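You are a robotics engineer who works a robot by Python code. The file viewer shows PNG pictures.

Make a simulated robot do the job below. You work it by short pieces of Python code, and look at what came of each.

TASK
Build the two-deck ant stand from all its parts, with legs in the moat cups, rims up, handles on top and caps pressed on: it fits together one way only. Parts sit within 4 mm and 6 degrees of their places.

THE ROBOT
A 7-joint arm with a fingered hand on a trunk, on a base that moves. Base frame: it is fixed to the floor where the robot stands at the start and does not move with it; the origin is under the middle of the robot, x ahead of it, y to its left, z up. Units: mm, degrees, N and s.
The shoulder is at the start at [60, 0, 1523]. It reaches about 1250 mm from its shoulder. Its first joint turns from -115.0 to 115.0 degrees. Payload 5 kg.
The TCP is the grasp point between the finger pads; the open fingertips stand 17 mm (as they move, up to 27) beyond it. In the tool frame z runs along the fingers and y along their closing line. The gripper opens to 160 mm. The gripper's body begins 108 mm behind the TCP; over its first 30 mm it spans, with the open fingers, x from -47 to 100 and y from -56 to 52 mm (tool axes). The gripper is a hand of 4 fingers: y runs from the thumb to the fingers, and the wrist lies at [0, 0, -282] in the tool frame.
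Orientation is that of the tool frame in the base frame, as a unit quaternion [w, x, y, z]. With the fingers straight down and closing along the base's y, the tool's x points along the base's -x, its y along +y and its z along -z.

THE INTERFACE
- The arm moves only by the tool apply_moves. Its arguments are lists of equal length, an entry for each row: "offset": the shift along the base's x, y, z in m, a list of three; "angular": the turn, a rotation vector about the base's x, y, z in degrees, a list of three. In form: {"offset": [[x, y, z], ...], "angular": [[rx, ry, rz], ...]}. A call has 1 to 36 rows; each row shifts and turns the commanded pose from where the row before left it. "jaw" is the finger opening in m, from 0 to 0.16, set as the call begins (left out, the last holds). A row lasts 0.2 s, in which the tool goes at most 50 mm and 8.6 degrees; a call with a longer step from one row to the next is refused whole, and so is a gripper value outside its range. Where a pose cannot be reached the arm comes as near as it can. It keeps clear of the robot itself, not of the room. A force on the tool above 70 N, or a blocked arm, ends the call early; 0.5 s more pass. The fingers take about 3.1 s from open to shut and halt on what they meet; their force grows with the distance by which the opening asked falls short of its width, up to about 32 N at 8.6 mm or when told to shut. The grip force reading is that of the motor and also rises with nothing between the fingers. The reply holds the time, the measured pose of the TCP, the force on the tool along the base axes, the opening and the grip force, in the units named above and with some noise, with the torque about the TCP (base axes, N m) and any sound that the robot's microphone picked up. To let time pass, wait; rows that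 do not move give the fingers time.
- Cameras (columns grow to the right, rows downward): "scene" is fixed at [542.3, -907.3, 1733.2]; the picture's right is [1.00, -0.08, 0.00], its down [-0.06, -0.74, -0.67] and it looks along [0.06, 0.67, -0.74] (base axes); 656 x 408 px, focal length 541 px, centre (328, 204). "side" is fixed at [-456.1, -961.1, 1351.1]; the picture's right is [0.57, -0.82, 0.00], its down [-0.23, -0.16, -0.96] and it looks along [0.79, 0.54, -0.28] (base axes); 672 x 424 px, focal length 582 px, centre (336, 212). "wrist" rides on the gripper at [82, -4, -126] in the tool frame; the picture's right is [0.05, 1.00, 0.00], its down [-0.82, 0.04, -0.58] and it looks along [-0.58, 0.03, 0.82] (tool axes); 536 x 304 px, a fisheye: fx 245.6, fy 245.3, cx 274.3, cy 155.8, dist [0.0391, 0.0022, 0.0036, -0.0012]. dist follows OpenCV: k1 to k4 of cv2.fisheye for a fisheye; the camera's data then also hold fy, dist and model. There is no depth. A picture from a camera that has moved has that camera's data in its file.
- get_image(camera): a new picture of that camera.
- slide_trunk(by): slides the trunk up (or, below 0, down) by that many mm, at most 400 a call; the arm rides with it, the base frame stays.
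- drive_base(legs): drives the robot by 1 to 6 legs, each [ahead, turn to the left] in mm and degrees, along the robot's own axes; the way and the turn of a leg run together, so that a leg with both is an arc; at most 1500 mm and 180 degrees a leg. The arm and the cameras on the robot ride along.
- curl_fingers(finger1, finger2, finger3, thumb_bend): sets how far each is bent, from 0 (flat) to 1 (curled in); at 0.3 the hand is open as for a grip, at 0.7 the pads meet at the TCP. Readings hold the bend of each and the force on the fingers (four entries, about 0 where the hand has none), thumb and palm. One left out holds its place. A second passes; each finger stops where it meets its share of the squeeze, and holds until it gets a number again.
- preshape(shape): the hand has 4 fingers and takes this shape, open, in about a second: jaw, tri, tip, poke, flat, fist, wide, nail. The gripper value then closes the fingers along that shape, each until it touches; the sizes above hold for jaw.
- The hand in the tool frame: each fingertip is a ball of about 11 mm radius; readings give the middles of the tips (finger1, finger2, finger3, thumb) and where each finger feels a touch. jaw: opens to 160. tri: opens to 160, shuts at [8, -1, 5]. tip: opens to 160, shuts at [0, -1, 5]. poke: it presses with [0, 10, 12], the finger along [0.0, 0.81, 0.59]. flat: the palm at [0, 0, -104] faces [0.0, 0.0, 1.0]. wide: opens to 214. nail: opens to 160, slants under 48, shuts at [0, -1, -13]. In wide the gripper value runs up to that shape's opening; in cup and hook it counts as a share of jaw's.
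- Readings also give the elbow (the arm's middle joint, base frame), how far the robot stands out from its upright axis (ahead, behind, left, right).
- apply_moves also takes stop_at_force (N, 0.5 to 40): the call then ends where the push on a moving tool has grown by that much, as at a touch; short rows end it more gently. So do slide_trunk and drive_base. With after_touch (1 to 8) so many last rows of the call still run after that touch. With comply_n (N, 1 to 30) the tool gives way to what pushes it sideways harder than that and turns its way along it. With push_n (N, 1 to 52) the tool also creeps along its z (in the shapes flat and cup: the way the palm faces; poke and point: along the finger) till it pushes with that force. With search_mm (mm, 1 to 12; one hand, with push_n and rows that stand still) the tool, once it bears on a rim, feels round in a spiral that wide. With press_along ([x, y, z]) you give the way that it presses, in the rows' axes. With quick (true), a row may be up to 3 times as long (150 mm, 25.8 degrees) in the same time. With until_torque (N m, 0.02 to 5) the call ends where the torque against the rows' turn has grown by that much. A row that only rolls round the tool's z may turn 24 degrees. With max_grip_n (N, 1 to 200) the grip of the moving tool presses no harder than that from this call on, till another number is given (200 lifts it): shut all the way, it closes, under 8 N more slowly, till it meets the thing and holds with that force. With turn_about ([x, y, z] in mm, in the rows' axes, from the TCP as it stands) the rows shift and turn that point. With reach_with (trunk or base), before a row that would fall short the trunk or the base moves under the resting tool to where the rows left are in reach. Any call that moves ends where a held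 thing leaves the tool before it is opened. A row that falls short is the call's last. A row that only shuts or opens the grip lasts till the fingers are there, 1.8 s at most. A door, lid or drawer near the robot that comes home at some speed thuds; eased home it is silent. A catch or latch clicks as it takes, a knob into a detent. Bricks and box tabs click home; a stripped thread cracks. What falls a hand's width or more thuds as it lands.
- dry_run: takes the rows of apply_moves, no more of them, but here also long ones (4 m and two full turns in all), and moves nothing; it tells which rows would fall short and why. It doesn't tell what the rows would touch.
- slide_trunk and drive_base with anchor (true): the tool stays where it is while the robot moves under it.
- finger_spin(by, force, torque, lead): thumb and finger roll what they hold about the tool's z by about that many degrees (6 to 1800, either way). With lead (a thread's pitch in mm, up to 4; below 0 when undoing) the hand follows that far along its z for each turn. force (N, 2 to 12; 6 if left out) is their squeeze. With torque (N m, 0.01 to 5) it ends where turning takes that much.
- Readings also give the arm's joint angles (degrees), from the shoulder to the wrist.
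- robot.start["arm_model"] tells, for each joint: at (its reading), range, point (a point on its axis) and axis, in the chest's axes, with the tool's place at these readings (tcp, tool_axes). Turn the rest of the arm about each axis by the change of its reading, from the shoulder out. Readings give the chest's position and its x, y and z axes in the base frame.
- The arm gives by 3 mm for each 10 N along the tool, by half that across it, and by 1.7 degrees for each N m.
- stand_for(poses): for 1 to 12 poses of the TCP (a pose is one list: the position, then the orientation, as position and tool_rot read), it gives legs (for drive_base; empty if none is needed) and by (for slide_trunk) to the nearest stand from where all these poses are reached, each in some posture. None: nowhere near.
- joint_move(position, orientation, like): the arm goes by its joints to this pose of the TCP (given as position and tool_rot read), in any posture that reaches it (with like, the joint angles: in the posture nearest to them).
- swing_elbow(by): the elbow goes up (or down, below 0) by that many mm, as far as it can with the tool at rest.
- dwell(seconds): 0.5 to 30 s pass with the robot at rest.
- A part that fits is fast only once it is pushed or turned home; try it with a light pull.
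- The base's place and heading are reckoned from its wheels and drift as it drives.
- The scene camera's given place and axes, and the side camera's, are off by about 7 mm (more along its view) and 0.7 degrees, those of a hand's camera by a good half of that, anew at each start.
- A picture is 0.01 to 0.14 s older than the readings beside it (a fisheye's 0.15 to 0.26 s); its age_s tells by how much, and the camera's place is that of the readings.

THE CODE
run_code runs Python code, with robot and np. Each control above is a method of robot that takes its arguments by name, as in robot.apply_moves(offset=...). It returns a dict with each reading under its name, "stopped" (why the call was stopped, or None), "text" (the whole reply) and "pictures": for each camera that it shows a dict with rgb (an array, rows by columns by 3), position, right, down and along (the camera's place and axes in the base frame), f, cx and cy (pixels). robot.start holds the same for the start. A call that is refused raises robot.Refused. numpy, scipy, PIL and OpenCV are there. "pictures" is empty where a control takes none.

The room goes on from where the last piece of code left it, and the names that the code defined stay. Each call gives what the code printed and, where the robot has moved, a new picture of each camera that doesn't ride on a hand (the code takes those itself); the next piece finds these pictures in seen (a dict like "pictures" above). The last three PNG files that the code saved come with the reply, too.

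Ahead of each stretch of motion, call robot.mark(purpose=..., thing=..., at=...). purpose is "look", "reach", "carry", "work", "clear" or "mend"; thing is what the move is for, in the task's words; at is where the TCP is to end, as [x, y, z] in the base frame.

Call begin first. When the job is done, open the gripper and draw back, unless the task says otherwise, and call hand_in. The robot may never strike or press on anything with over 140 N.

Request:
begin()

```text
The code runs in /workdir/runs/start0.
time_s: 0.0
position: [340.0, -655.8, 1091.7]
tool_rot: [0.0, 0.0, 1.0, 0.0]
contact_force: [1.0, -0.2, -0.6]
moment: [-0.01, 0.01, 0.01]
width: 159.9
grasp_force: 0.0
shape: jaw
bend: [0.3, 0.3, 0.3, 0.3]
finger forces: [0.0, 0.0, 0.0, 0.0, 0.0, 0.0]
fingertips: [[30.2, 90.1, 6.8], [0.4, 89.3, 6.6], [-29.6, 89.7, 7.4], [0.0, -91.7, 3.4]]
joint angles: [91.2, 64.8, 35.6, 92.4, 126.8, -41.1, 60.8]
elbow: [77.5, -467.4, 1701.9]
trunk travel left (down, up): [-878.0, 112.0]
robot x, y, heading: [0.0, -1.2, 0.0]
stands out: [408.0, 310.0, 350.0, 763.0]
chest position: [-0.2, -0.3, 1523.8]
chest axes: [[1.0, 0.0, 0.0], [0.0, 1.0, 0.0002], [0.0, -0.0002, 1.0]]
at 0 s; pictures: scene, side
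```

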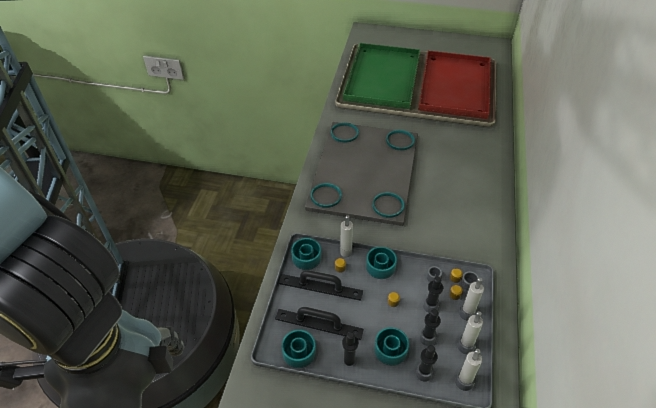

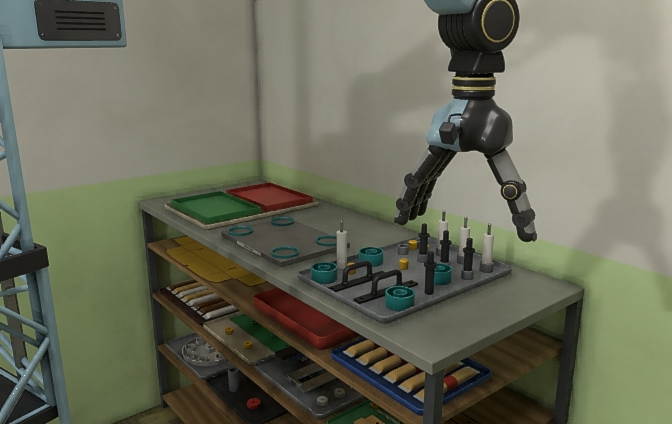

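```python
import numpy as np, cv2, os
from PIL import Image
print(robot.start.keys())
for k,v in robot.start.items():
    if k not in('pictures','text'): print(k,v)
for c,p in robot.start['pictures'].items():
    print(c,{k:v for k,v in p.items() if k!='rgb'})
print([m for m in dir(robot) if not m.startswith('_')])
def crop(img,box,s,name):
    x0,y0,x1,y1=box
    im=Image.fromarray(img).crop(box).resize((int((x1-x0)*s),int((y1-y0)*s)),Image.LANCZOS); im.save(name)
P=robot.start['pictures']
crop(P['scene']['rgb'],(240,205,510,408),5,'a.png')
crop(P['scene']['rgb'],(290,20,520,235),5,'b.png')
crop(P['side']['rgb'],(280,195,530,330),6,'c.png')
```

```text
dict_keys(['stopped', 'text', 'time_s', 'position', 'tool_rot', 'contact_force', 'moment', 'width', 'grasp_force', 'shape', 'bend', 'finger forces', 'fingertips', 'joint angles', 'elbow', 'trunk travel left (down, up)', 'robot x, y, heading', 'stands out', 'chest position', 'chest axes', 'pictures', 'arm_model'])
stopped None
time_s 0.0
position [340.0, -655.8, 1091.7]
tool_rot [0.0, 0.0, 1.0, 0.0]
contact_force [1.0, -0.2, -0.6]
moment [-0.01, 0.01, 0.01]
width 159.9
grasp_force 0.0
shape jaw
bend [0.3, 0.3, 0.3, 0.3]
finger forces [0.0, 0.0, 0.0, 0.0, 0.0, 0.0]
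fingertips [[30.2, 90.1, 6.8], [0.4, 89.3, 6.6], [-29.6, 89.7, 7.4], [0.0, -91.7, 3.4]]
joint angles [91.2, 64.8, 35.6, 92.4, 126.8, -41.1, 60.8]
elbow [77.5, -467.4, 1701.9]
trunk travel left (down, up) [-878.0, 112.0]
robot x, y, heading [0.0, -1.2, 0.0]
stands out [408.0, 310.0, 350.0, 763.0]
chest position [-0.2, -0.3, 1523.8]
chest axes [[1.0, 0.0, 0.0], [0.0, 1.0, 0.0002], [0.0, -0.0002, 1.0]]
arm_model {'at': [91.24, 64.85, 35.57, 92.36, 126.82, -41.15, 60.81], 'range': [[-112.0, 112.0], [-18.0, 155.0], [-147.0, 147.0], [2.0, 147.0], [-164.0, 164.0], [-115.0, 115.0], [-172.0, 172.0]], 'point': [[60.0, 0.4, -99.9], [60.0, 0.4, 0.1], [57.0, -135.1, 63.8], [75.0, -466.8, 180.6], [159.9, -553.8, 86.6], [339.9, -654.3, -149.4], [339.9, -654.4, -219.4]], 'axis': [[0.0, -0.0002, -1.0], [0.9998, -0.0216, 0.0], [-0.0196, -0.9049, 0.4253], [0.8185, 0.2297, 0.5266], [0.5745, -0.3208, -0.753], [-0.4873, -0.8732, 0.0003], [-0.0001, -0.0002, -1.0]], 'slides': [False, False, False, False, False, False, False], 'tcp': [339.8, -654.4, -431.1], 'tool_axes': [[-1.0, -0.0004, 0.0001], [-0.0004, 1.0, -0.0002], [-0.0001, -0.0002, -1.0]]}
scene {'position': array([ 542.3, -907.3, 1733.2]), 'right': array([ 0.9964, -0.0843,  0.    ]), 'down': array([-0.0626, -0.7404, -0.6693]), 'along': array([ 0.0564,  0.6669, -0.743 ]), 'f': 541.3, 'cx': 328.0, 'cy': 204.0, 'age_s': 0.023}
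wrist {'position': array([ 258.4, -659.8, 1216.3]), 'right': array([-0.0515,  0.9986, -0.0012]), 'down': array([0.816 , 0.0428, 0.5766]), 'along': array([ 0.5759,  0.0288, -0.8171]), 'f': 245.6, 'cx': 274.3, 'cy': 155.8, 'fy': 245.3, 'dist': array([ 0.0391,  0.0022,  0.0036, -0.0012]), 'model': 'fisheye', 'age_s': 0.194}
side {'position': array([-456.1, -961.1, 1351.1]), 'right': array([ 0.5666, -0.824 ,  0.    ]), 'down': array([-0.2273, -0.1563, -0.9612]), 'along': array([ 0.792 ,  0.5447, -0.2758]), 'f': 582.5, 'cx': 336.0, 'cy': 212.0, 'age_s': 0.047}
['Refused', 'start']
at 0 s; pictures: a.png, b.png, c.png
```

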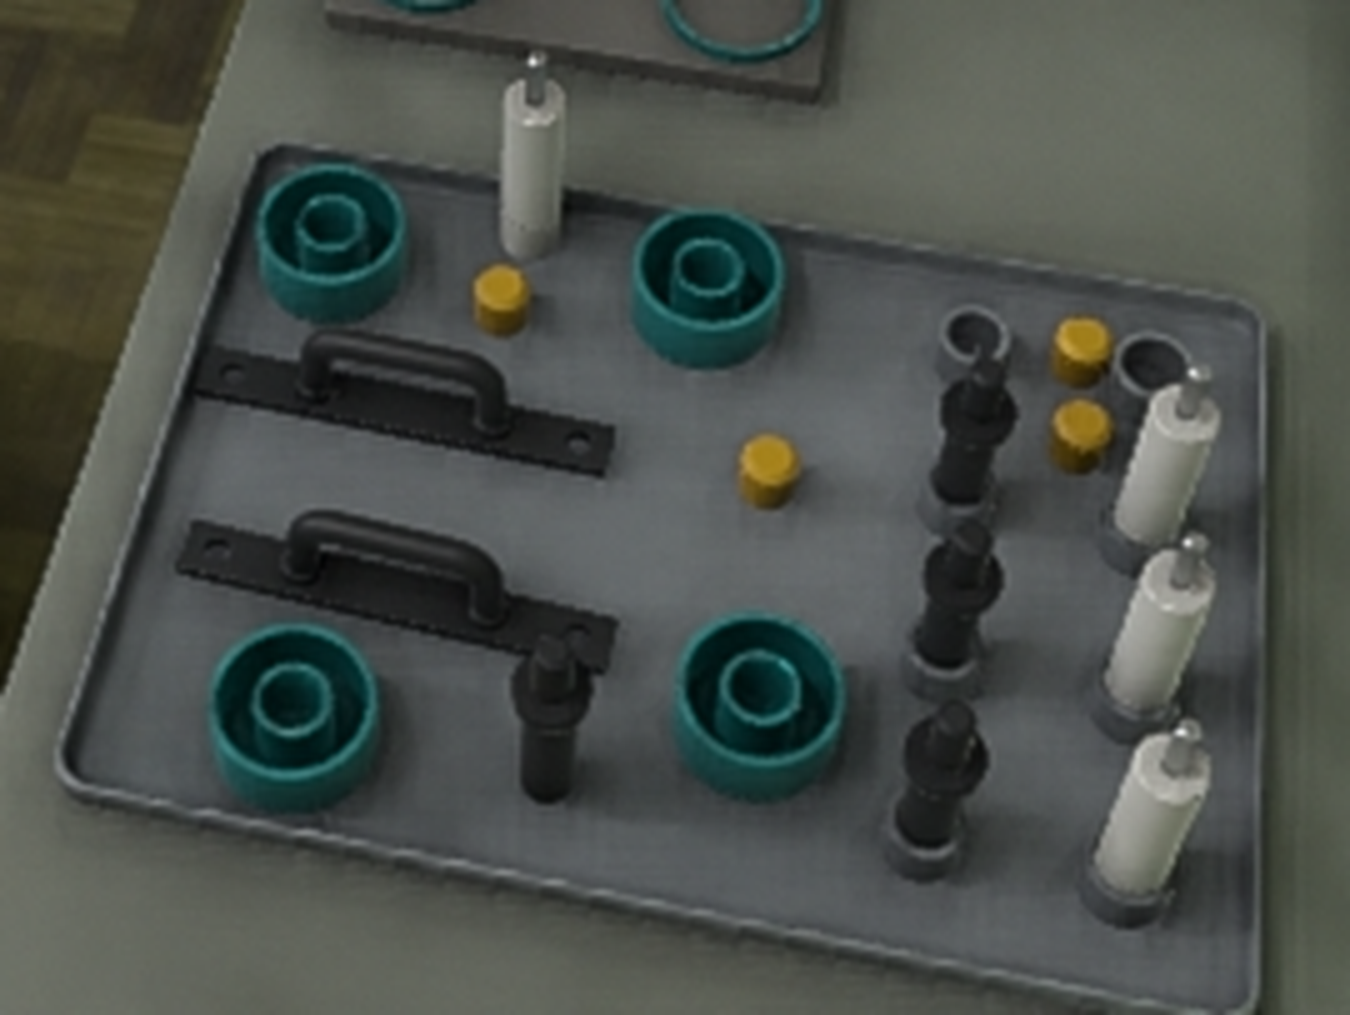

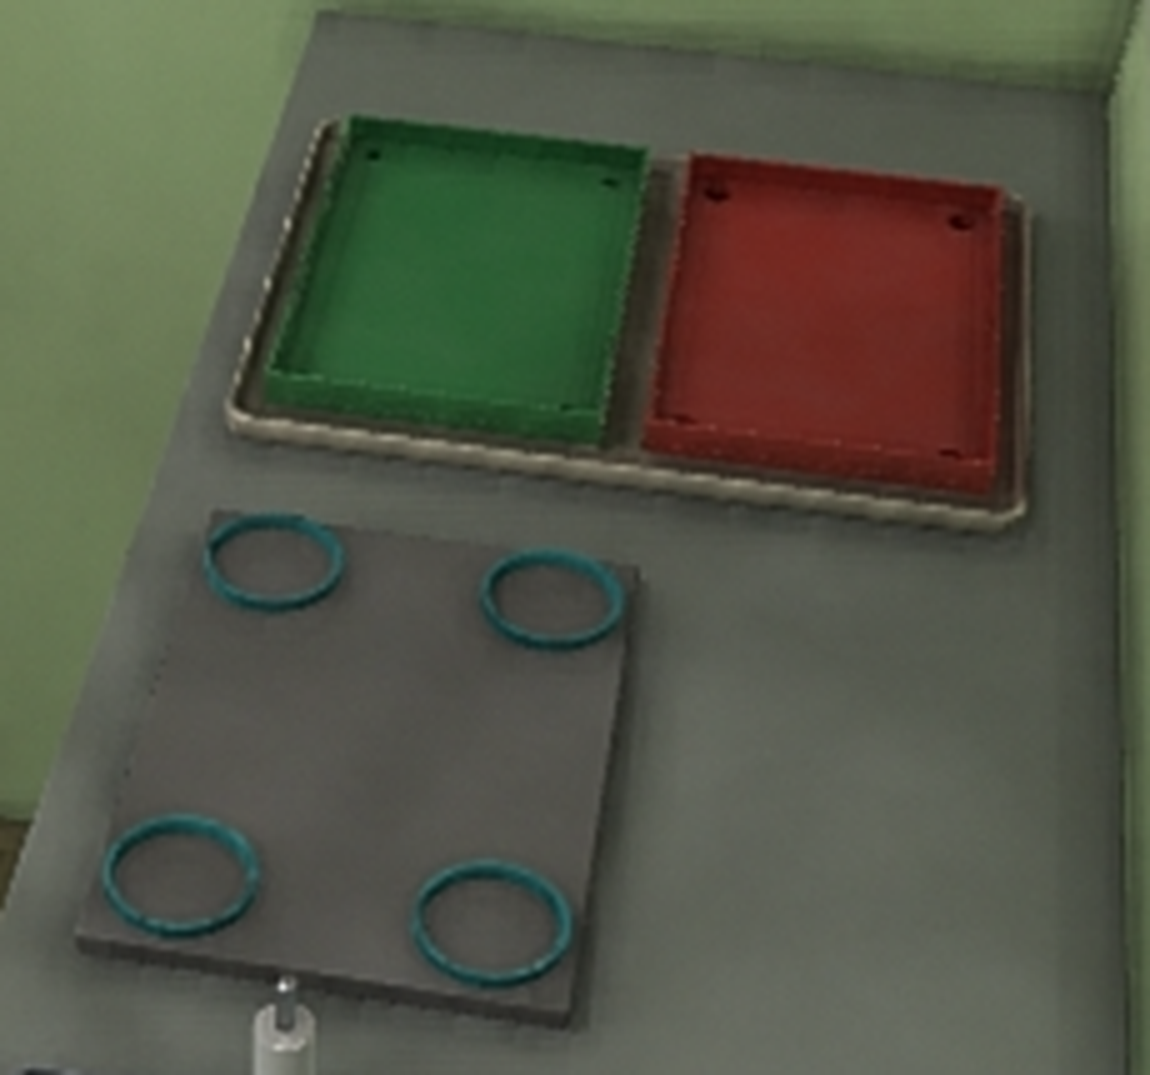

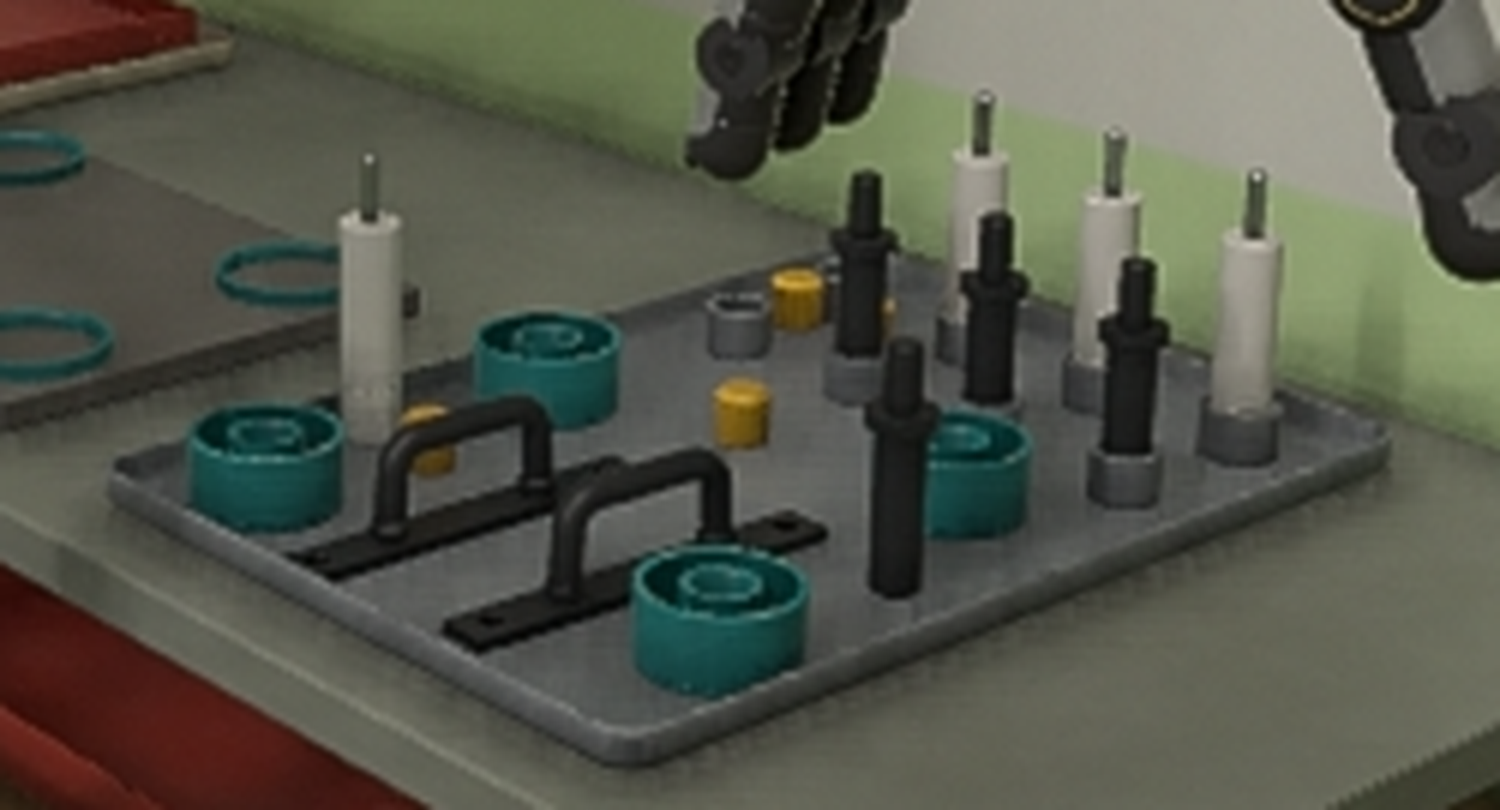

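```python
def getimg(cam,n=1):
    acc=None
    for i in range(n):
        r=robot.get_image(camera=cam); p=r['pictures'][cam]
        acc=p['rgb'].astype(np.float32) if acc is None else acc+p['rgb']
    q=dict(p); q['rgb']=np.clip(acc/n,0,255).round().astype(np.uint8); q['f32']=acc/n
    q['pos']=r.get('position'); q['rot']=r.get('tool_rot')
    return q,r
S0,r=getimg('scene',6); print(r['text'])
D0,r=getimg('side',6)
W0,r=getimg('wrist',4); print(r['time_s'])
crop(W0['rgb'],(0,0,536,304),3,'a.png')
crop(D0['rgb'],(150,170,350,280),7,'b.png')
```

```text
taken
Traceback (most recent call last):
  File "code2", line 12, in <module>
    W0,r=getimg('wrist',4); print(r['time_s'])
                                  ~^^^^^^^^^^
KeyError: 'time_s'
at 0 s; pictures: none, as the robot has not moved
```

```python
print(r.keys())
crop(W0['rgb'],(0,0,536,304),3,'a.png')
crop(D0['rgb'],(150,170,350,280),7,'b.png')
crop(S0['rgb'],(0,0,656,408),2.5,'c.png')
```

```text
dict_keys(['stopped', 'text', 'taken', 'pictures'])
at 0 s; pictures: a.png, b.png, c.png
```

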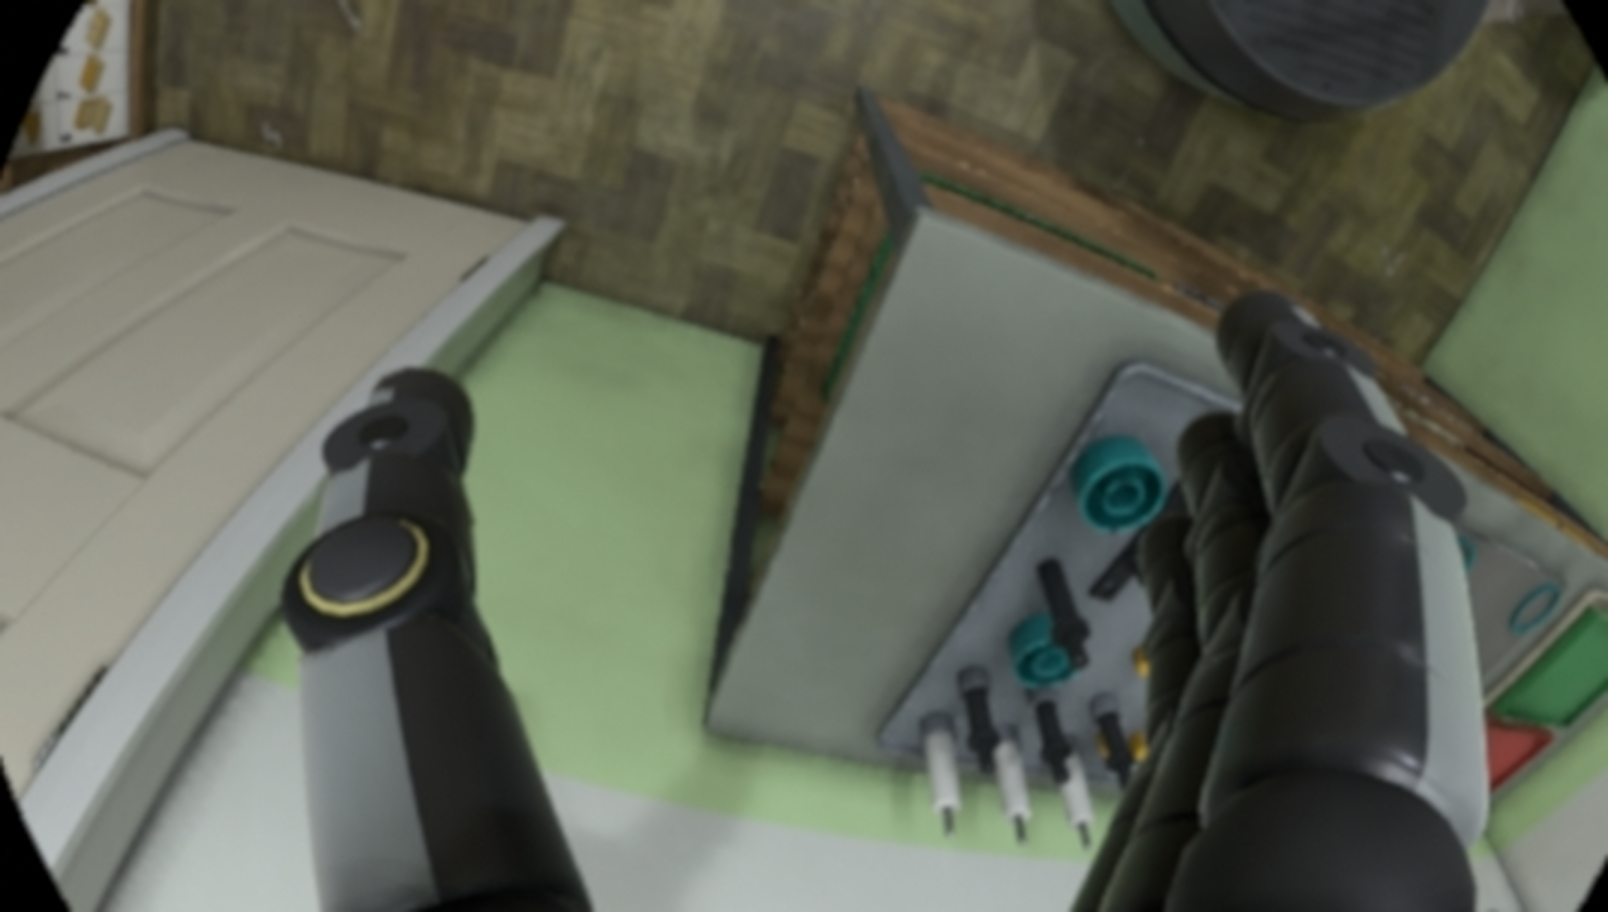

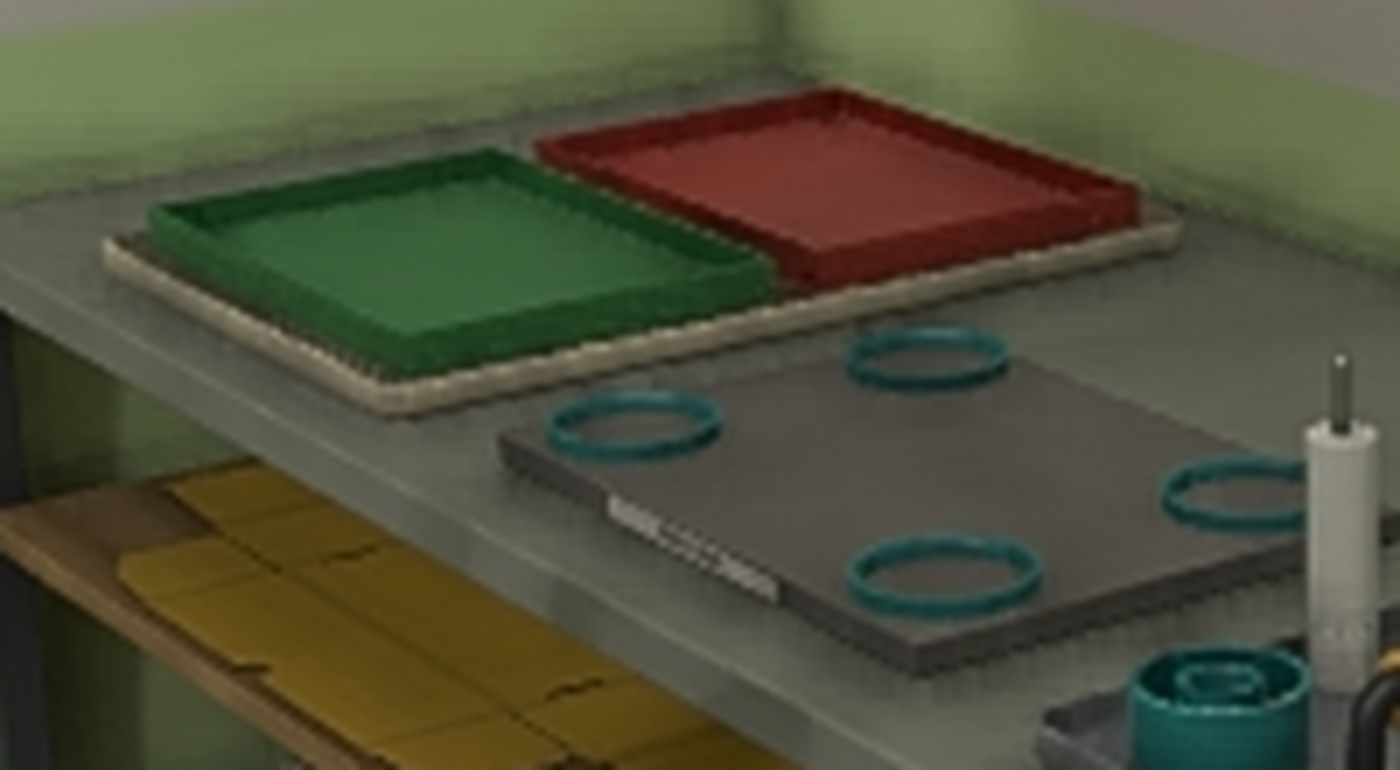

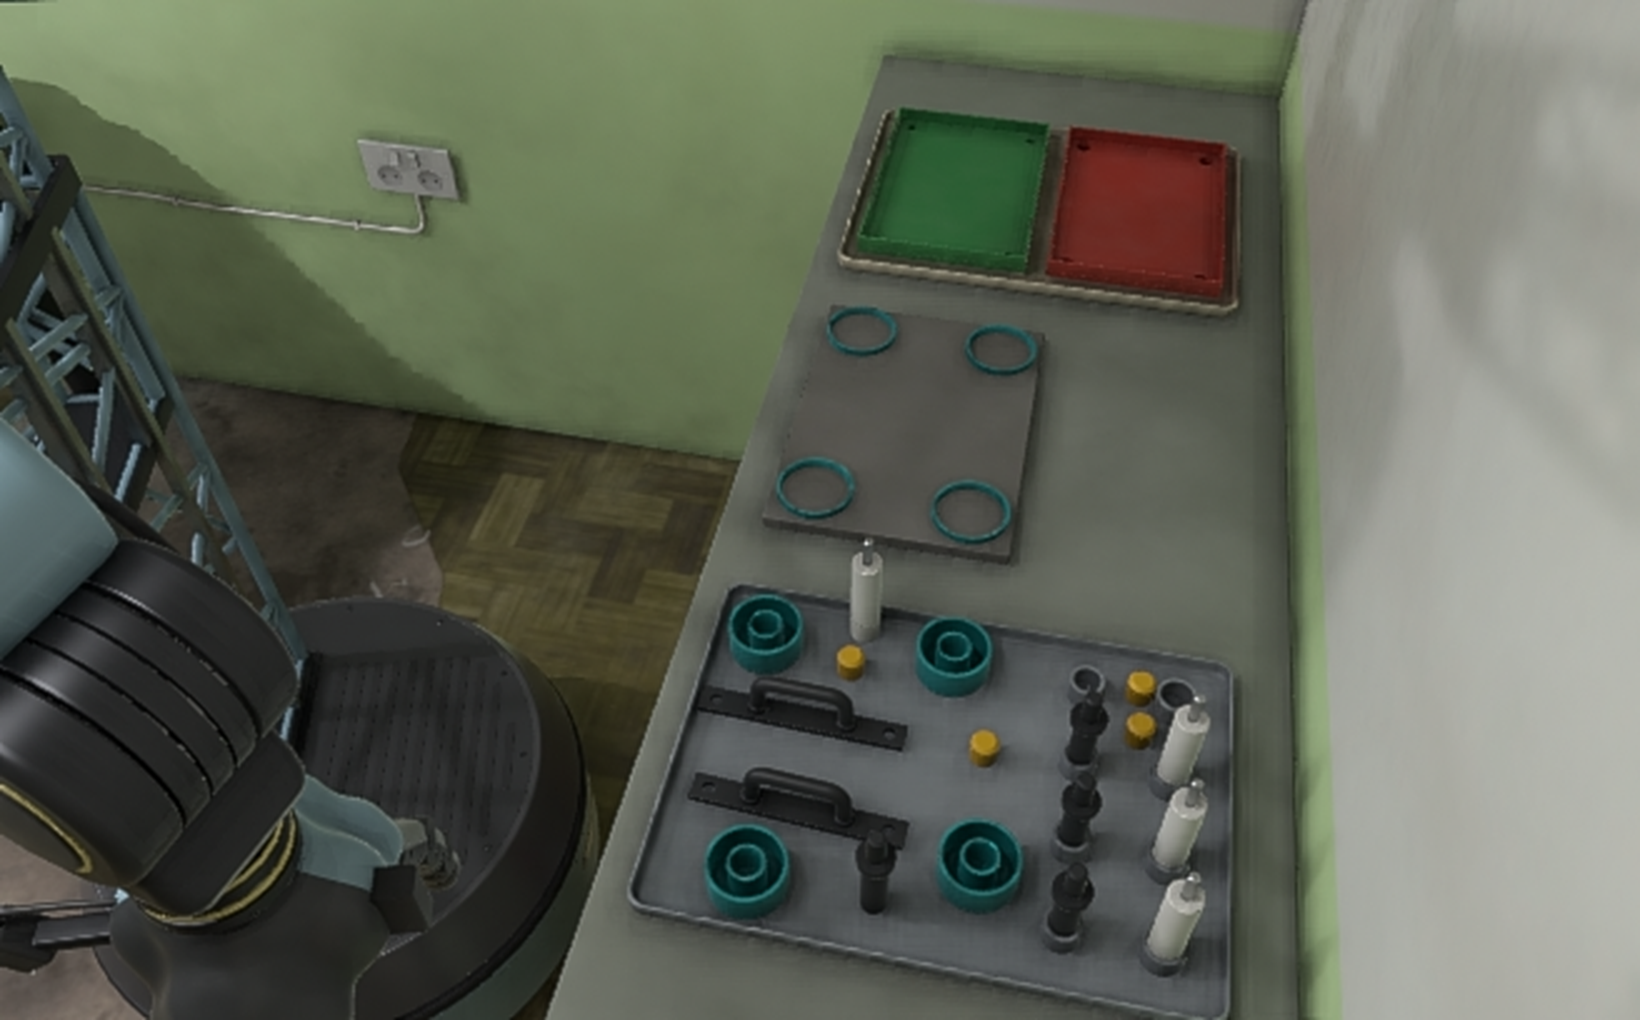

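```python
from scipy.spatial.transform import Rotation as Rot
from scipy.optimize import least_squares
np.set_printoptions(precision=1,suppress=True,linewidth=150)
def camR(c):
    M=np.array([c['right'],c['down'],c['along']],float)
    u,s,vt=np.linalg.svd(M); return u@vt
def proj(c,X):
    X=np.atleast_2d(np.array(X,float)); Y=(X-c['position'])@camR(c).T
    if c.get('model')=='fisheye':
        r=np.hypot(Y[:,0],Y[:,1]); th=np.arctan2(r,Y[:,2]); k=c['dist']
        td=th*(1+k[0]*th**2+k[1]*th**4+k[2]*th**6+k[3]*th**8)
        s=td/np.maximum(r,1e-9)
        return np.stack([c['f']*Y[:,0]*s+c['cx'],c['fy']*Y[:,1]*s+c['cy']],1)
    return np.stack([c['f']*Y[:,0]/Y[:,2]+c['cx'],c['f']*Y[:,1]/Y[:,2]+c['cy']],1)
def ray(c,uv):
    u,v=uv
    if c.get('model')=='fisheye':
        x=(u-c['cx'])/c['f']; y=(v-c['cy'])/c['fy']; td=np.hypot(x,y); th=td; k=c['dist']
        for i in range(20): th=td/(1+k[0]*th**2+k[1]*th**4+k[2]*th**6+k[3]*th**8)
        d=np.array([x/td*np.sin(th),y/td*np.sin(th),np.cos(th)])
    else:
        d=np.array([(u-c['cx'])/c['f'],(v-c['cy'])/c['f'],1]); d/=np.linalg.norm(d)
    return d@camR(c)
def onz(c,uv,z):
    d=ray(c,uv); return c['position']+d*(z-c['position'][2])/d[2]
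def tri(obs):
    A=np.zeros((3,3)); b=np.zeros(3)
    for c,uv in obs:
        d=ray(c,uv); M=np.eye(3)-np.outer(d,d); A+=M; b+=M@c['position']
    X=np.linalg.solve(A,b)
    return X,[np.linalg.norm(np.cross(X-c['position'],ray(c,uv))) for c,uv in obs]
sa=lambda x,y:(240+x/5,205+y/5); sb=lambda x,y:(290+x/5,20+y/5)
dc=lambda x,y:(280+x/6,195+y/6); db=lambda x,y:(150+x/7,170+y/7)
C={'postF':(sa(537,60),dc(370,157)),'post1':(sa(1198,374),dc(984,95)),'post2':(sa(1193,543),dc(1115,133)),'post3':(sa(1186,730),dc(1256,174)),
'leg1':(sa(988,365),dc(866,175)),'leg2':(sa(970,535),dc(996,215)),'leg3':(sa(955,714),dc(1137,262)),'legF':(sa(552,648),dc(904,343)),
'cupA':(sa(332,226),dc(265,435)),'cupB':(sa(708,270),dc(547,337)),'cupC':(sa(294,702),dc(721,580)),'cupD':(sa(760,688),dc(952,437)),
'capA':(sa(502,284),dc(428,412)),'capB':(sa(770,456),dc(742,388)),'capC':(sa(1081,337),dc(797,277)),
'ringNL':(sb(275,561),db(635,422)),'ringFL':(sb(553,597),db(928,356)),'ringNR':(sb(181,874),db(945,574)),'ringFR':(sb(492,920),db(1257,492)),
'g1':(sb(350,117),db(147,211)),'g2':(sb(650,149),db(490,150)),'g3':(sb(607,408),db(775,262)),'g4':(sb(268,371),db(405,341)),
'r1':(sb(692,154),db(535,147)),'r2':(sb(1003,188),db(838,88)),'r3':(sb(995,462),db(1138,188)),'r4':(sb(646,424),db(820,253)),
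'h2a':(sa(217,547),dc(487,622)),'h2b':(sa(578,634),dc(785,521)),
'boardNR':(sb(78,935),db(917,648)),'boardNL':(sb(213,512),db(500,436)),
'holdL':(sa(974,334),dc(738,303)),
}
T0={}
for k,(a,b) in C.items():
    X,e=tri([(S0,a),(D0,b)]); T0[k]=X; print(k,X,np.array(e))
```

```text
postF [ 634.8 -232.4  948.5] [5.6 5.6]
post1 [ 847.4 -396.7  951.2] [5.4 5.4]
post2 [ 827.8 -462.1  950.9] [5.1 5.1]
post3 [ 807.7 -527.7  950.7] [4.7 4.7]
leg1 [ 782.2 -374.4  929.8] [4.1 4.1]
leg2 [ 760.7 -441.7  930.6] [4.8 4.8]
leg3 [ 742.1 -506.6  929.4] [3.9 3.9]
legF [ 615.1 -471.4  927.8] [3.8 3.8]
cupA [ 553.3 -238.9  860.2] [5. 5.]
cupB [ 701.  -275.1  863. ] [5.4 5.4]
cupC [ 528.2 -448.7  862.6] [4.7 4.7]
cupD [ 692.  -458.2  864.1] [4.5 4.5]
capA [ 619.4 -269.9  855.4] [5. 5.]
capB [ 712.9 -358.4  855.5] [4.9 4.9]
capC [ 843.1 -315.6  857.1] [5. 5.]
ringNL [670.7 131.3 849.6] [6. 6.]
ringFL [804.5  90.9 850.8] [5.8 5.8]
ringNR [606.6 -79.5 848.9] [4.8 4.8]
ringFR [ 740.7 -121.3  850.9] [4.1 4.1]
g1 [756.5 521.6 858.3] [6.8 6.8]
g2 [927.6 470.6 859.6] [7. 7.]
g3 [856.2 223.4 860.2] [4. 4.]
g4 [682.6 275.1 857. ] [4.4 4.4]
r1 [952.  465.  857.6] [6.2 6.2]
r2 [1121.7  411.9  861.2] [7.7 7.7]
r3 [1045.2  161.2  862.4] [5.1 5.1]
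r4 [873.5 210.  861.1] [5.9 5.9]
h2a [ 502.1 -370.1  836.9] [3.9 3.9]
h2b [ 633.  -419.3  841.1] [4.5 4.5]
boardNR [ 558.7 -105.8  841.6] [4.6 4.6]
boardNL [644.1 180.6 842. ] [5.6 5.6]
holdL [ 802.  -309.2  855.5] [5.4 5.4]
at 0 s; pictures: none, as the robot has not moved
```

```python
R0=Rot.from_quat([0,1,0,0])  # x,y,z,w
def Ryaw(a): return Rot.from_euler('z',a,degrees=True)*R0
def q_of(R): q=R.as_quat(); return [float(q[3]),float(q[0]),float(q[1]),float(q[2])]
def R_of(q): return Rot.from_quat([q[1],q[2],q[3],q[0]])
def pose(p,a): return [float(x) for x in p]+q_of(Ryaw(a))
ps=[pose((1000,313,855),73),pose((1000,313,1000),73),pose((808,-528,915),-17),pose((808,-528,1020),-17),pose((528,-449,858),-17),pose((607,-80,860),-17),pose((607,-80,1120),-17),pose((805,91,1120),-17),pose((843,-316,855),-17),pose((705,5,1100),73)]
r=robot.stand_for(poses=ps); print(r['text'])
r=robot.stand_for(poses=ps[2:]); print(r['text'])
ps2=[pose((1000,313,855),-107),pose((1000,313,1000),-107)]
r=robot.stand_for(poses=ps2+ps[2:9]); print(r['text'])
# table edges
for uv in [(883/2.5,57/2.5),(1281/2.5,97/2.5),(1297/2.5,1015/2.5),(548/2.5,1018/2.5)]:
    X=onz(S0,uv,828); print(X, 0.956*X[0]-0.292*X[1],0.292*X[0]+0.956*X[1])
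for uv in [(600/2.5,850/2.5),(585/2.5,760/2.5),(540/2.5,680/2.5),(440/2.5,610/2.5)]:
    print([onz(S0,uv,z) for z in (100,200,300)])
```

```text
legs: [[0.0, 18.4], [237.2, 0.0], [0.0, -18.4]]
by: -200.0
legs: [[0.0, -45.0], [212.1, 0.0], [0.0, 45.0]]
by: 0.0
legs: [[0.0, 18.4], [237.2, 0.0], [0.0, -18.4]]
by: -200.0
[758.2 681.4 828. ] 525.8500380448305 872.7720143765271
[1239.5  544.6  828. ] 1025.9609964214496 882.59781597666
[ 892.7 -578.2  828. ] 1022.2445393551388 -292.12472125827395
[ 389.9 -537.7  828. ] 529.7799090880794 -400.23010233938703
[array([324.9, -20.8, 100. ]), array([338.2, -75.1, 200. ]), array([ 351.5, -129.4,  300. ])]
[array([300.7, 119.3, 100. ]), array([315.5,  56.4, 200. ]), array([330.3,  -6.4, 300. ])]
[array([231. , 260.4, 100. ]), array([250.1, 188.9, 200. ]), array([269.2, 117.4, 300. ])]
[array([ 72.4, 403.1, 100. ]), array([101.1, 322.9, 200. ]), array([129.9, 242.7, 300. ])]
at 0 s; pictures: scene, side
```

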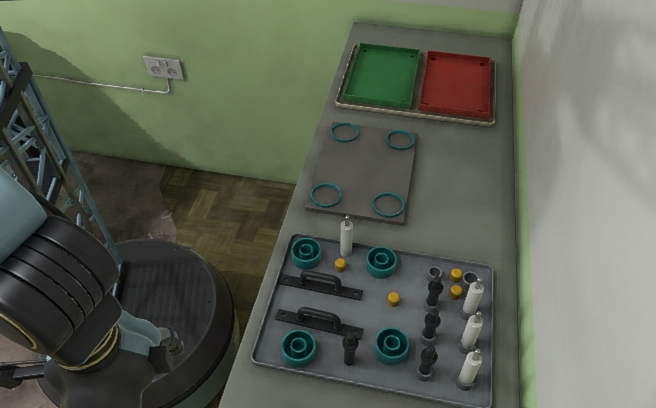

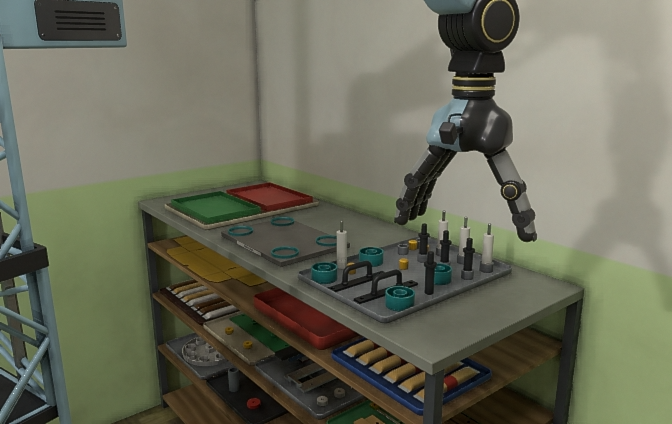

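```python
crop(D0['rgb'],(380,60,560,255),6,'a.png')
p0=np.array(robot.start['position'])
def onplane(c,uv,p,n):
    d=ray(c,uv); n=np.array(n,float); return c['position']+d*((p-c['position'])@n)/(d@n)
for t in robot.start['fingertips']:
    X=p0+R0.apply(t); print(X,proj(D0,X),(proj(D0,X)-[380,60])*6,proj(W0,X)*3,proj(S0,X))
```

```text
[ 309.8 -565.7 1084.9] [[406.4 225. ]] [[158.3 990.1]] [[1251.7  327.9]] [[125.5 356. ]]
[ 339.6 -566.5 1085.1] [[415.7 220.4]] [[214.4 962.1]] [[1208.1  444.1]] [[148.9 354.7]]
[ 369.6 -566.1 1084.3] [[424.  216.4]] [[264.  938.2]] [[1168.9  540.6]] [[172.7 352.9]]
[ 340.  -747.5 1088.3] [[531.6 239.2]] [[ 909.5 1075.3]] [[412.3 418.3]] [[125.3 511.2]]
at 0 s; pictures: a.png
```

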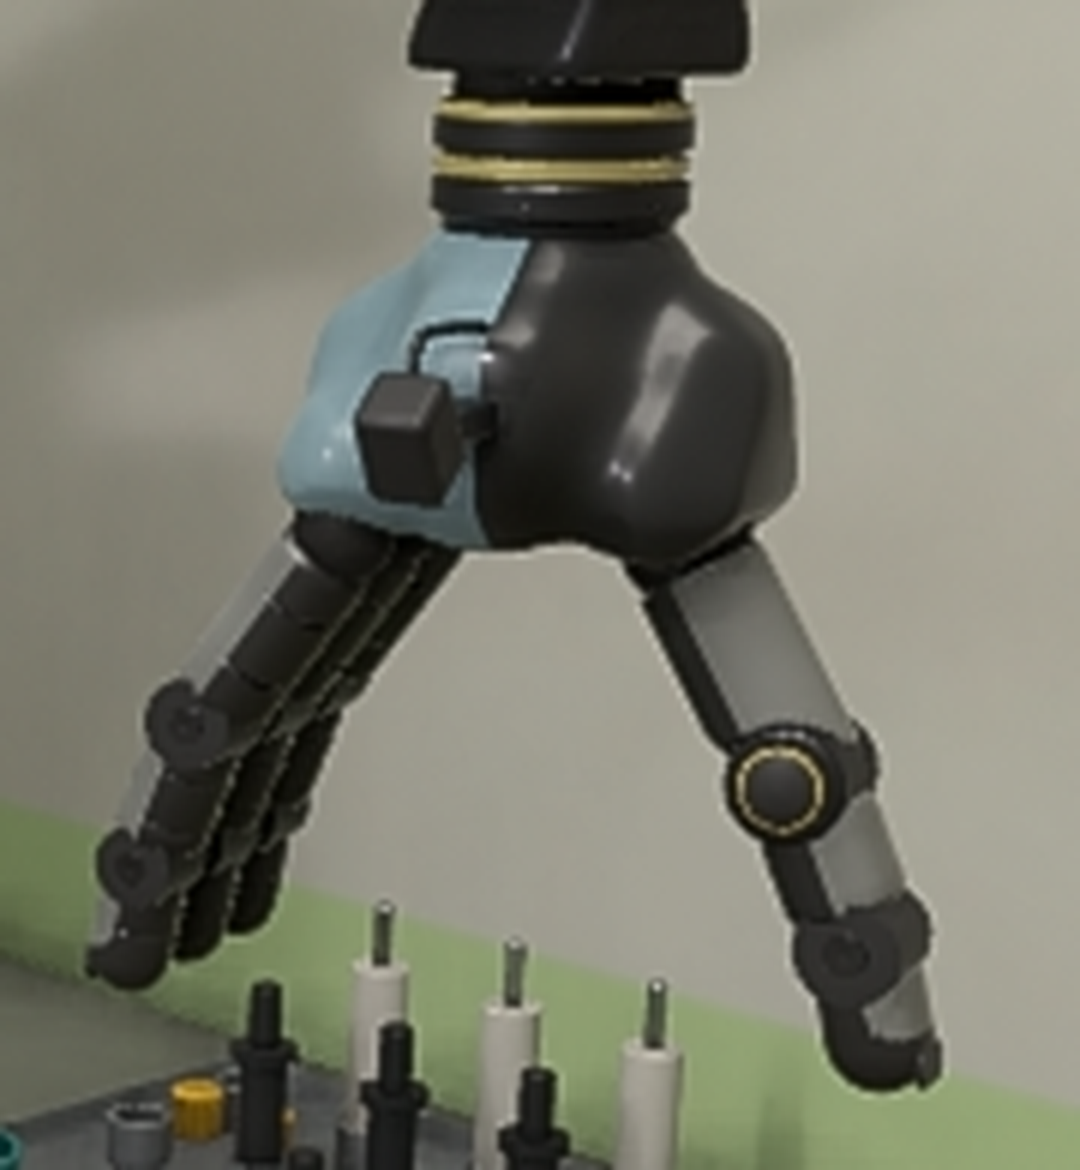

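```python
ds=lambda x,y:(380+(x+25)/6,60+(y+32)/6)
for nm,uv,xt in [('root',(340,530),30),('pip',(185,722),42),('dip',(131,865),41),('troot',(690,545),0),('tpip',(778,790),17),('tdip',(845,958),13)]:
    X=onplane(D0,ds(*uv),p0+R0.apply([xt,0,0]),[1,0,0]); print(nm,R0.inv().apply(X-p0))
ZT=832
def xy(uv,z): return onz(S0,uv,z)[:2]
# rough obstacle list from the scene camera only
OB={}
for k in C:
    if k.startswith('post'): OB[k]=[(xy(C[k][0],950),13,ZT,924),(xy(C[k][0],950),3,ZT,952)]
    if k.startswith('leg'): OB[k]=[(xy(C[k][0],929),13,ZT,905),(xy(C[k][0],929),6,ZT,930)]
    if k.startswith('cup'): OB[k]=[(xy(C[k][0],862),29,ZT,863)]
    if k.startswith('cap'): OB[k]=[(xy(C[k][0],855),10,ZT,856)]
OB['capD']=[(xy(sa(1081,421),855),10,ZT,856)]
OB['holdL']=[(xy(sa(974,334),853),14,ZT,853)];OB['holdP']=[(xy(sa(1154,361),853),16,ZT,853)]
for nm,(a,b) in {'h1':(sa(232,373),sa(578,442)),'h2':(sa(217,547),sa(578,634))}.items():
    A,B=xy(a,837),xy(b,837); print(nm,A,B,np.linalg.norm(A-B),np.degrees(np.arctan2(*(B-A)[::-1])))
    OB[nm]=[(A+(B-A)*t,12,ZT,837) for t in np.linspace(-.05,1.05,20)]+[(A+(B-A)*t,7,ZT,878) for t in np.linspace(.25,.75,14)]
tc=[xy(sa(*p),843) for p in [(262,142),(1270,295),(1255,1030),(52,785)]]; print(tc)
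OB['tray']=[(tc[i]+(tc[(i+1)%4]-tc[i])*t,2,ZT,843) for i in range(4) for t in np.linspace(0,1,100)]
def hand_pts(op,shape='jaw'):
    h=op/2+11; pts=[]
    def chain(x,s,h,spread=False):
        if spread: K=[(40,-113,13),(85,-68,13),(110,-36,12),(124,-13,11)]
        else:
            k=np.clip((91-h)/80,0,1)
            K=[(40,-113,13),(72-k*22,-55,14),(h-4+k*22,-19,13),(h,6,11)]
        for a,b in zip(K[:-1],K[1:]):
            for t in np.linspace(0,1,6):
                v=np.array(a)*(1-t)+np.array(b)*t; pts.append((x,s*v[0],v[1],v[2]))
    chain(0,-1,h+2); chain(0,1,h)
    chain(30,1,h,shape!='jaw'); chain(-30,1,h,shape!='jaw')
    return np.array(pts)
def clearance(p,yaw,op,shape,skip=()):
    H=hand_pts(op,shape); W=np.array(p)+Ryaw(yaw).apply(H[:,:3]); best=(1e9,None)
    for k,L in OB.items():
        if k in skip: continue
        for c,r,z0,z1 in L:
            dr=np.maximum(np.hypot(*(W[:,:2]-c).T)-r,0); dz=np.maximum(W[:,2]-z1,0)
            d=(np.hypot(dr,dz)-H[:,3]).min()
            if d<best[0]: best=(round(d,1),k)
    return best
for k in ['cupA','cupB','cupC','cupD']:
    c=OB[k][0][0]; print(k,c)
    print([(y,)+tuple(clearance([*c,861],y,76,'jaw',[k])) for y in range(-122,95,15)])
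```

```text
root [  30.    39.  -109.3]
pip [ 42.   72.1 -60.1]
dip [ 41.   86.1 -21.1]
troot [   0.   -36.1 -109. ]
tpip [ 17.  -66.9 -57.9]
tdip [ 13.  -84.4 -19.6]
h1 [ 511.3 -296.6] [ 644. -340.] 139.59213536791702 -18.08708643063939
h2 [ 503.1 -374.5] [ 634.2 -422.1] 139.49289600991114 -19.940531388155254
[array([ 528. , -185.2]), array([ 929.1, -298.4]), array([ 838.6, -587.9]), array([ 443. , -468.2])]
cupA [ 554.6 -246.3]
[(-122, np.float64(-8.4), 'postF'), (-107, np.float64(-11.4), 'postF'), (-92, np.float64(-4.8), 'postF'), (-77, np.float64(-5.1), 'capA'), (-62, np.float64(-12.8), 'postF'), (-47, np.float64(-5.6), 'postF'), (-32, np.float64(1.2), 'tray'), (-17, np.float64(-10.2), 'h1'), (-2, np.float64(-12.6), 'h1'), (13, np.float64(-7.9), 'h1'), (28, np.float64(1.2), 'h1'), (43, np.float64(1.0), 'tray'), (58, np.float64(0.8), 'capA'), (73, np.float64(0.4), 'capA'), (88, np.float64(-5.3), 'postF')]
cupB [ 702.1 -280.7]
[(-122, np.float64(-10.6), 'postF'), (-107, np.float64(-3.5), 'postF'), (-92, np.float64(1.2), 'tray'), (-77, np.float64(1.5), 'tray'), (-62, np.float64(3.9), 'tray'), (-47, np.float64(1.0), 'tray'), (-32, np.float64(1.0), 'tray'), (-17, np.float64(1.2), 'tray'), (-2, np.float64(1.0), 'tray'), (13, np.float64(-0.6), 'postF'), (28, np.float64(-14.0), 'postF'), (43, np.float64(-10.5), 'postF'), (58, np.float64(-10.0), 'postF'), (73, np.float64(-8.6), 'postF'), (88, np.float64(-14.0), 'postF')]
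cupC [ 529.3 -453.5]
[(-122, np.float64(-0.4), 'legF'), (-107, np.float64(2.9), 'tray'), (-92, np.float64(-0.3), 'h2'), (-77, np.float64(-9.9), 'h2'), (-62, np.float64(-12.6), 'h2'), (-47, np.float64(-12.6), 'h2'), (-32, np.float64(-12.6), 'h2'), (-17, np.float64(-11.0), 'h2'), (-2, np.float64(-12.6), 'h2'), (13, np.float64(-12.6), 'h2'), (28, np.float64(-12.2), 'h2'), (43, np.float64(3.0), 'h2'), (58, np.float64(9.9), 'legF'), (73, np.float64(2.7), 'legF'), (88, np.float64(1.0), 'tray')]
cupD [ 693. -462.]
[(-122, np.float64(-9.2), 'leg3'), (-107, np.float64(-14.0), 'leg2'), (-92, np.float64(-11.8), 'leg2'), (-77, np.float64(-13.6), 'leg2'), (-62, np.float64(-11.6), 'leg2'), (-47, np.float64(-14.0), 'leg2'), (-32, np.float64(-5.2), 'leg2'), (-17, np.float64(9.9), 'leg2'), (-2, np.float64(12.4), 'h2'), (13, np.float64(7.0), 'h2'), (28, np.float64(-4.7), 'leg3'), (43, np.float64(-13.6), 'leg3'), (58, np.float64(-9.6), 'leg3'), (73, np.float64(-13.6), 'legF'), (88, np.float64(-6.6), 'leg2')]
at 0 s; pictures: none, as the robot has not moved
```

```python
for i in range(4):
    p=robot.get_image(camera='wrist')['pictures']['wrist']; print(p['position'],np.round(p['along'],4).tolist(),np.round(p['right'],4).tolist(),p['age_s'],p['rgb'].mean())
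robot.mark(purpose='reach',thing='moat cup',at=[529,-453,861])
r=robot.drive_base(legs=[[120,0]]); print(r['text'])
```

```text
[ 258.4 -659.8 1216.3] [0.5759, 0.0288, -0.8171] [-0.0515, 0.9986, -0.0012] 0.194 95.74666347538623
[ 258.4 -659.8 1216.3] [0.5759, 0.0288, -0.8171] [-0.0515, 0.9986, -0.0012] 0.194 93.2485721065724
[ 258.4 -659.8 1216.3] [0.5759, 0.0288, -0.8171] [-0.0515, 0.9986, -0.0012] 0.194 95.95618944749934
[ 258.4 -659.8 1216.3] [0.5759, 0.0288, -0.8171] [-0.0515, 0.9986, -0.0012] 0.194 92.93616211704635
time_s: 1.5
position: [462.0, -655.2, 1091.4]
tool_rot: [-0.001, -0.001, 1.0, 0.0]
contact_force: [1.0, 0.4, -0.3]
moment: [-0.01, 0.05, -0.01]
width: 159.9
grasp_force: 0.0
shape: jaw
bend: [0.3, 0.3, 0.3, 0.3]
finger forces: [0.1, 0.0, 0.0, 0.1, 0.0, 0.0]
fingertips: [[30.2, 90.1, 6.8], [0.4, 89.3, 6.6], [-29.6, 89.7, 7.4], [0.0, -91.7, 3.4]]
joint angles: [91.2, 64.8, 35.6, 92.4, 126.8, -41.2, 60.8]
elbow: [193.6, -465.8, 1704.3]
trunk travel left (down, up): [-878.0, 112.0]
robot x, y, heading: [119.4, 1.7, 0.1]
stands out: [410.0, 310.0, 350.0, 763.0]
chest position: [121.2, 0.3, 1523.1]
chest axes: [[1.0, 0.0004, -0.0008], [-0.0004, 1.0, 0.0003], [0.0008, -0.0003, 1.0]]
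at 2 s; pictures: scene, side
```

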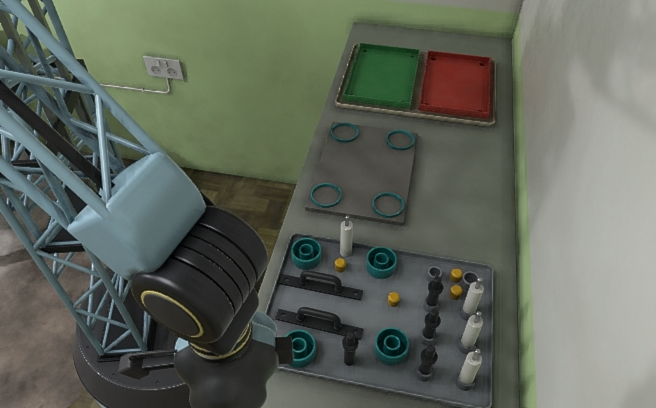

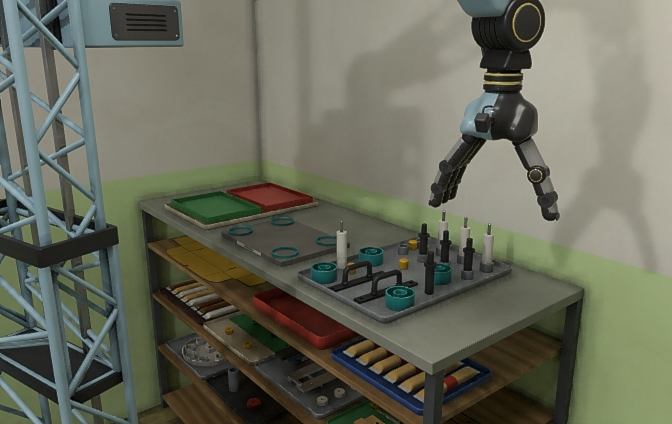

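```python
LOG=[]; VIEWS={}
class St: pass
st=St(); st.r=r; st.P=np.array(r['position'],float); st.R=R_of(r['tool_rot'])
def brief(r):
    keys=['time_s','position','tool_rot','contact_force','moment','width','grasp_force','finger forces','fingertips','joint angles']
    print('stopped:',r['stopped'],'|',' | '.join(f"{k}: {r.get(k)}" for k in keys))
    known=set(k+':' for k in robot.start.keys())
    for l in r['text'].split('\n'):
        if not any(l.startswith(k) for k in known): print('  >>',l)
def note(r,tag=''):
    st.r=r; LOG.append((tag,st.P.copy(),st.R,{k:v for k,v in r.items() if k!='pictures'}))
def rows(path,P0=None,Rs=None,vmax=45,amax=8.0,ease=True):
    # path: list of (pos,Rot or None); smooth polyline resampled with eased speed
    P0=st.P if P0 is None else P0; Rs=st.R if Rs is None else Rs
    Ps=[np.array(P0,float)]; Rr=[Rs]
    for p,R in path: Ps.append(np.array(p,float)); Rr.append(Rr[-1] if R is None else R)
    L=[max(np.linalg.norm(Ps[i+1]-Ps[i])/vmax,np.degrees((Rr[i+1]*Rr[i].inv()).magnitude())/amax,1e-6) for i in range(len(path))]
    S=np.concatenate([[0],np.cumsum(L)]); T=S[-1]
    n=int(np.ceil(T))
    while True:
        w=np.ones(max(n,1))
        if ease and n>=3: w[0]=.5; w[-1]=.4
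        if ease and n>=6: w[1]=.85; w[-2]=.75
        if (w/w.sum()*T).max()<=1.0001: break
        n+=1
    s=np.cumsum(w/w.sum()*T); off=[];ang=[];pp=Ps[0];rr=Rr[0]
    for x in s:
        i=min(np.searchsorted(S,x-1e-9)-1,len(path)-1); i=max(i,0); t=np.clip((x-S[i])/L[i],0,1)
        p=Ps[i]+(Ps[i+1]-Ps[i])*t; R=Rot.from_rotvec((Rr[i+1]*Rr[i].inv()).as_rotvec()*t)*Rr[i]
        off.append(((p-pp)/1000).tolist()); ang.append(np.degrees((R*rr.inv()).as_rotvec()).tolist()); pp,rr=p,R
    return off,ang,pp,rr
def go(path,jaw=None,vmax=45,amax=8.0,hold=0,tag='',quiet=False,ease=True,**kw):
    off,ang,pp,rr=rows(path,vmax=vmax,amax=amax,ease=ease)
    off+=[[0,0,0]]*hold; ang+=[[0,0,0]]*hold
    if jaw is not None: kw['jaw']=jaw/1000
    r=robot.apply_moves(offset=off,angular=ang,**kw)
    if r['stopped'] or any(k in kw for k in('push_n','comply_n')): st.P=np.array(r['position'],float); st.R=rr
    else: st.P,st.R=pp,rr
    note(r,tag)
    if not quiet: print('cmd',st.P,end=' '); brief(r)
    return r
def dry(path,**kw):
    off,ang,pp,rr=rows(path,**kw); r=robot.dry_run(offset=off,angular=ang); print(len(off),'rows:',r['text']); return r
def snap(name,cams=('wrist',),n=4):
    out={}
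    for c in cams:
        q,_=getimg(c,n); q['read']={k:v for k,v in st.r.items() if k!='pictures'}; q['cmdP']=st.P.copy(); q['cmdR']=st.R; out[c]=q
    VIEWS[name]=out; return out
st.P=np.array([461.0,-655.0,1091.4]); st.R=Ryaw(0.1)
v=snap('v1',('wrist','scene','side'))
dry([((529,-453,1110),Ryaw(58))])
dry([((529,-453,1110),Ryaw(58)),((529,-453,861),None),((529,-453,1000),None),((805,90,1000),Ryaw(58))])
```

```text
9 rows: every row is in reach
fingertips at the last pose, as now bent (base frame): [[437.0, -430.0, 1104.0], [453.0, -404.0, 1104.0], [469.0, -379.0, 1104.0], [607.0, -501.0, 1107.0]]
31 rows: every row is in reach
fingertips at the last pose, as now bent (base frame): [[713.0, 114.0, 994.0], [729.0, 139.0, 994.0], [744.0, 164.0, 994.0], [883.0, 42.0, 997.0]]
at 2 s; pictures: scene, side
```

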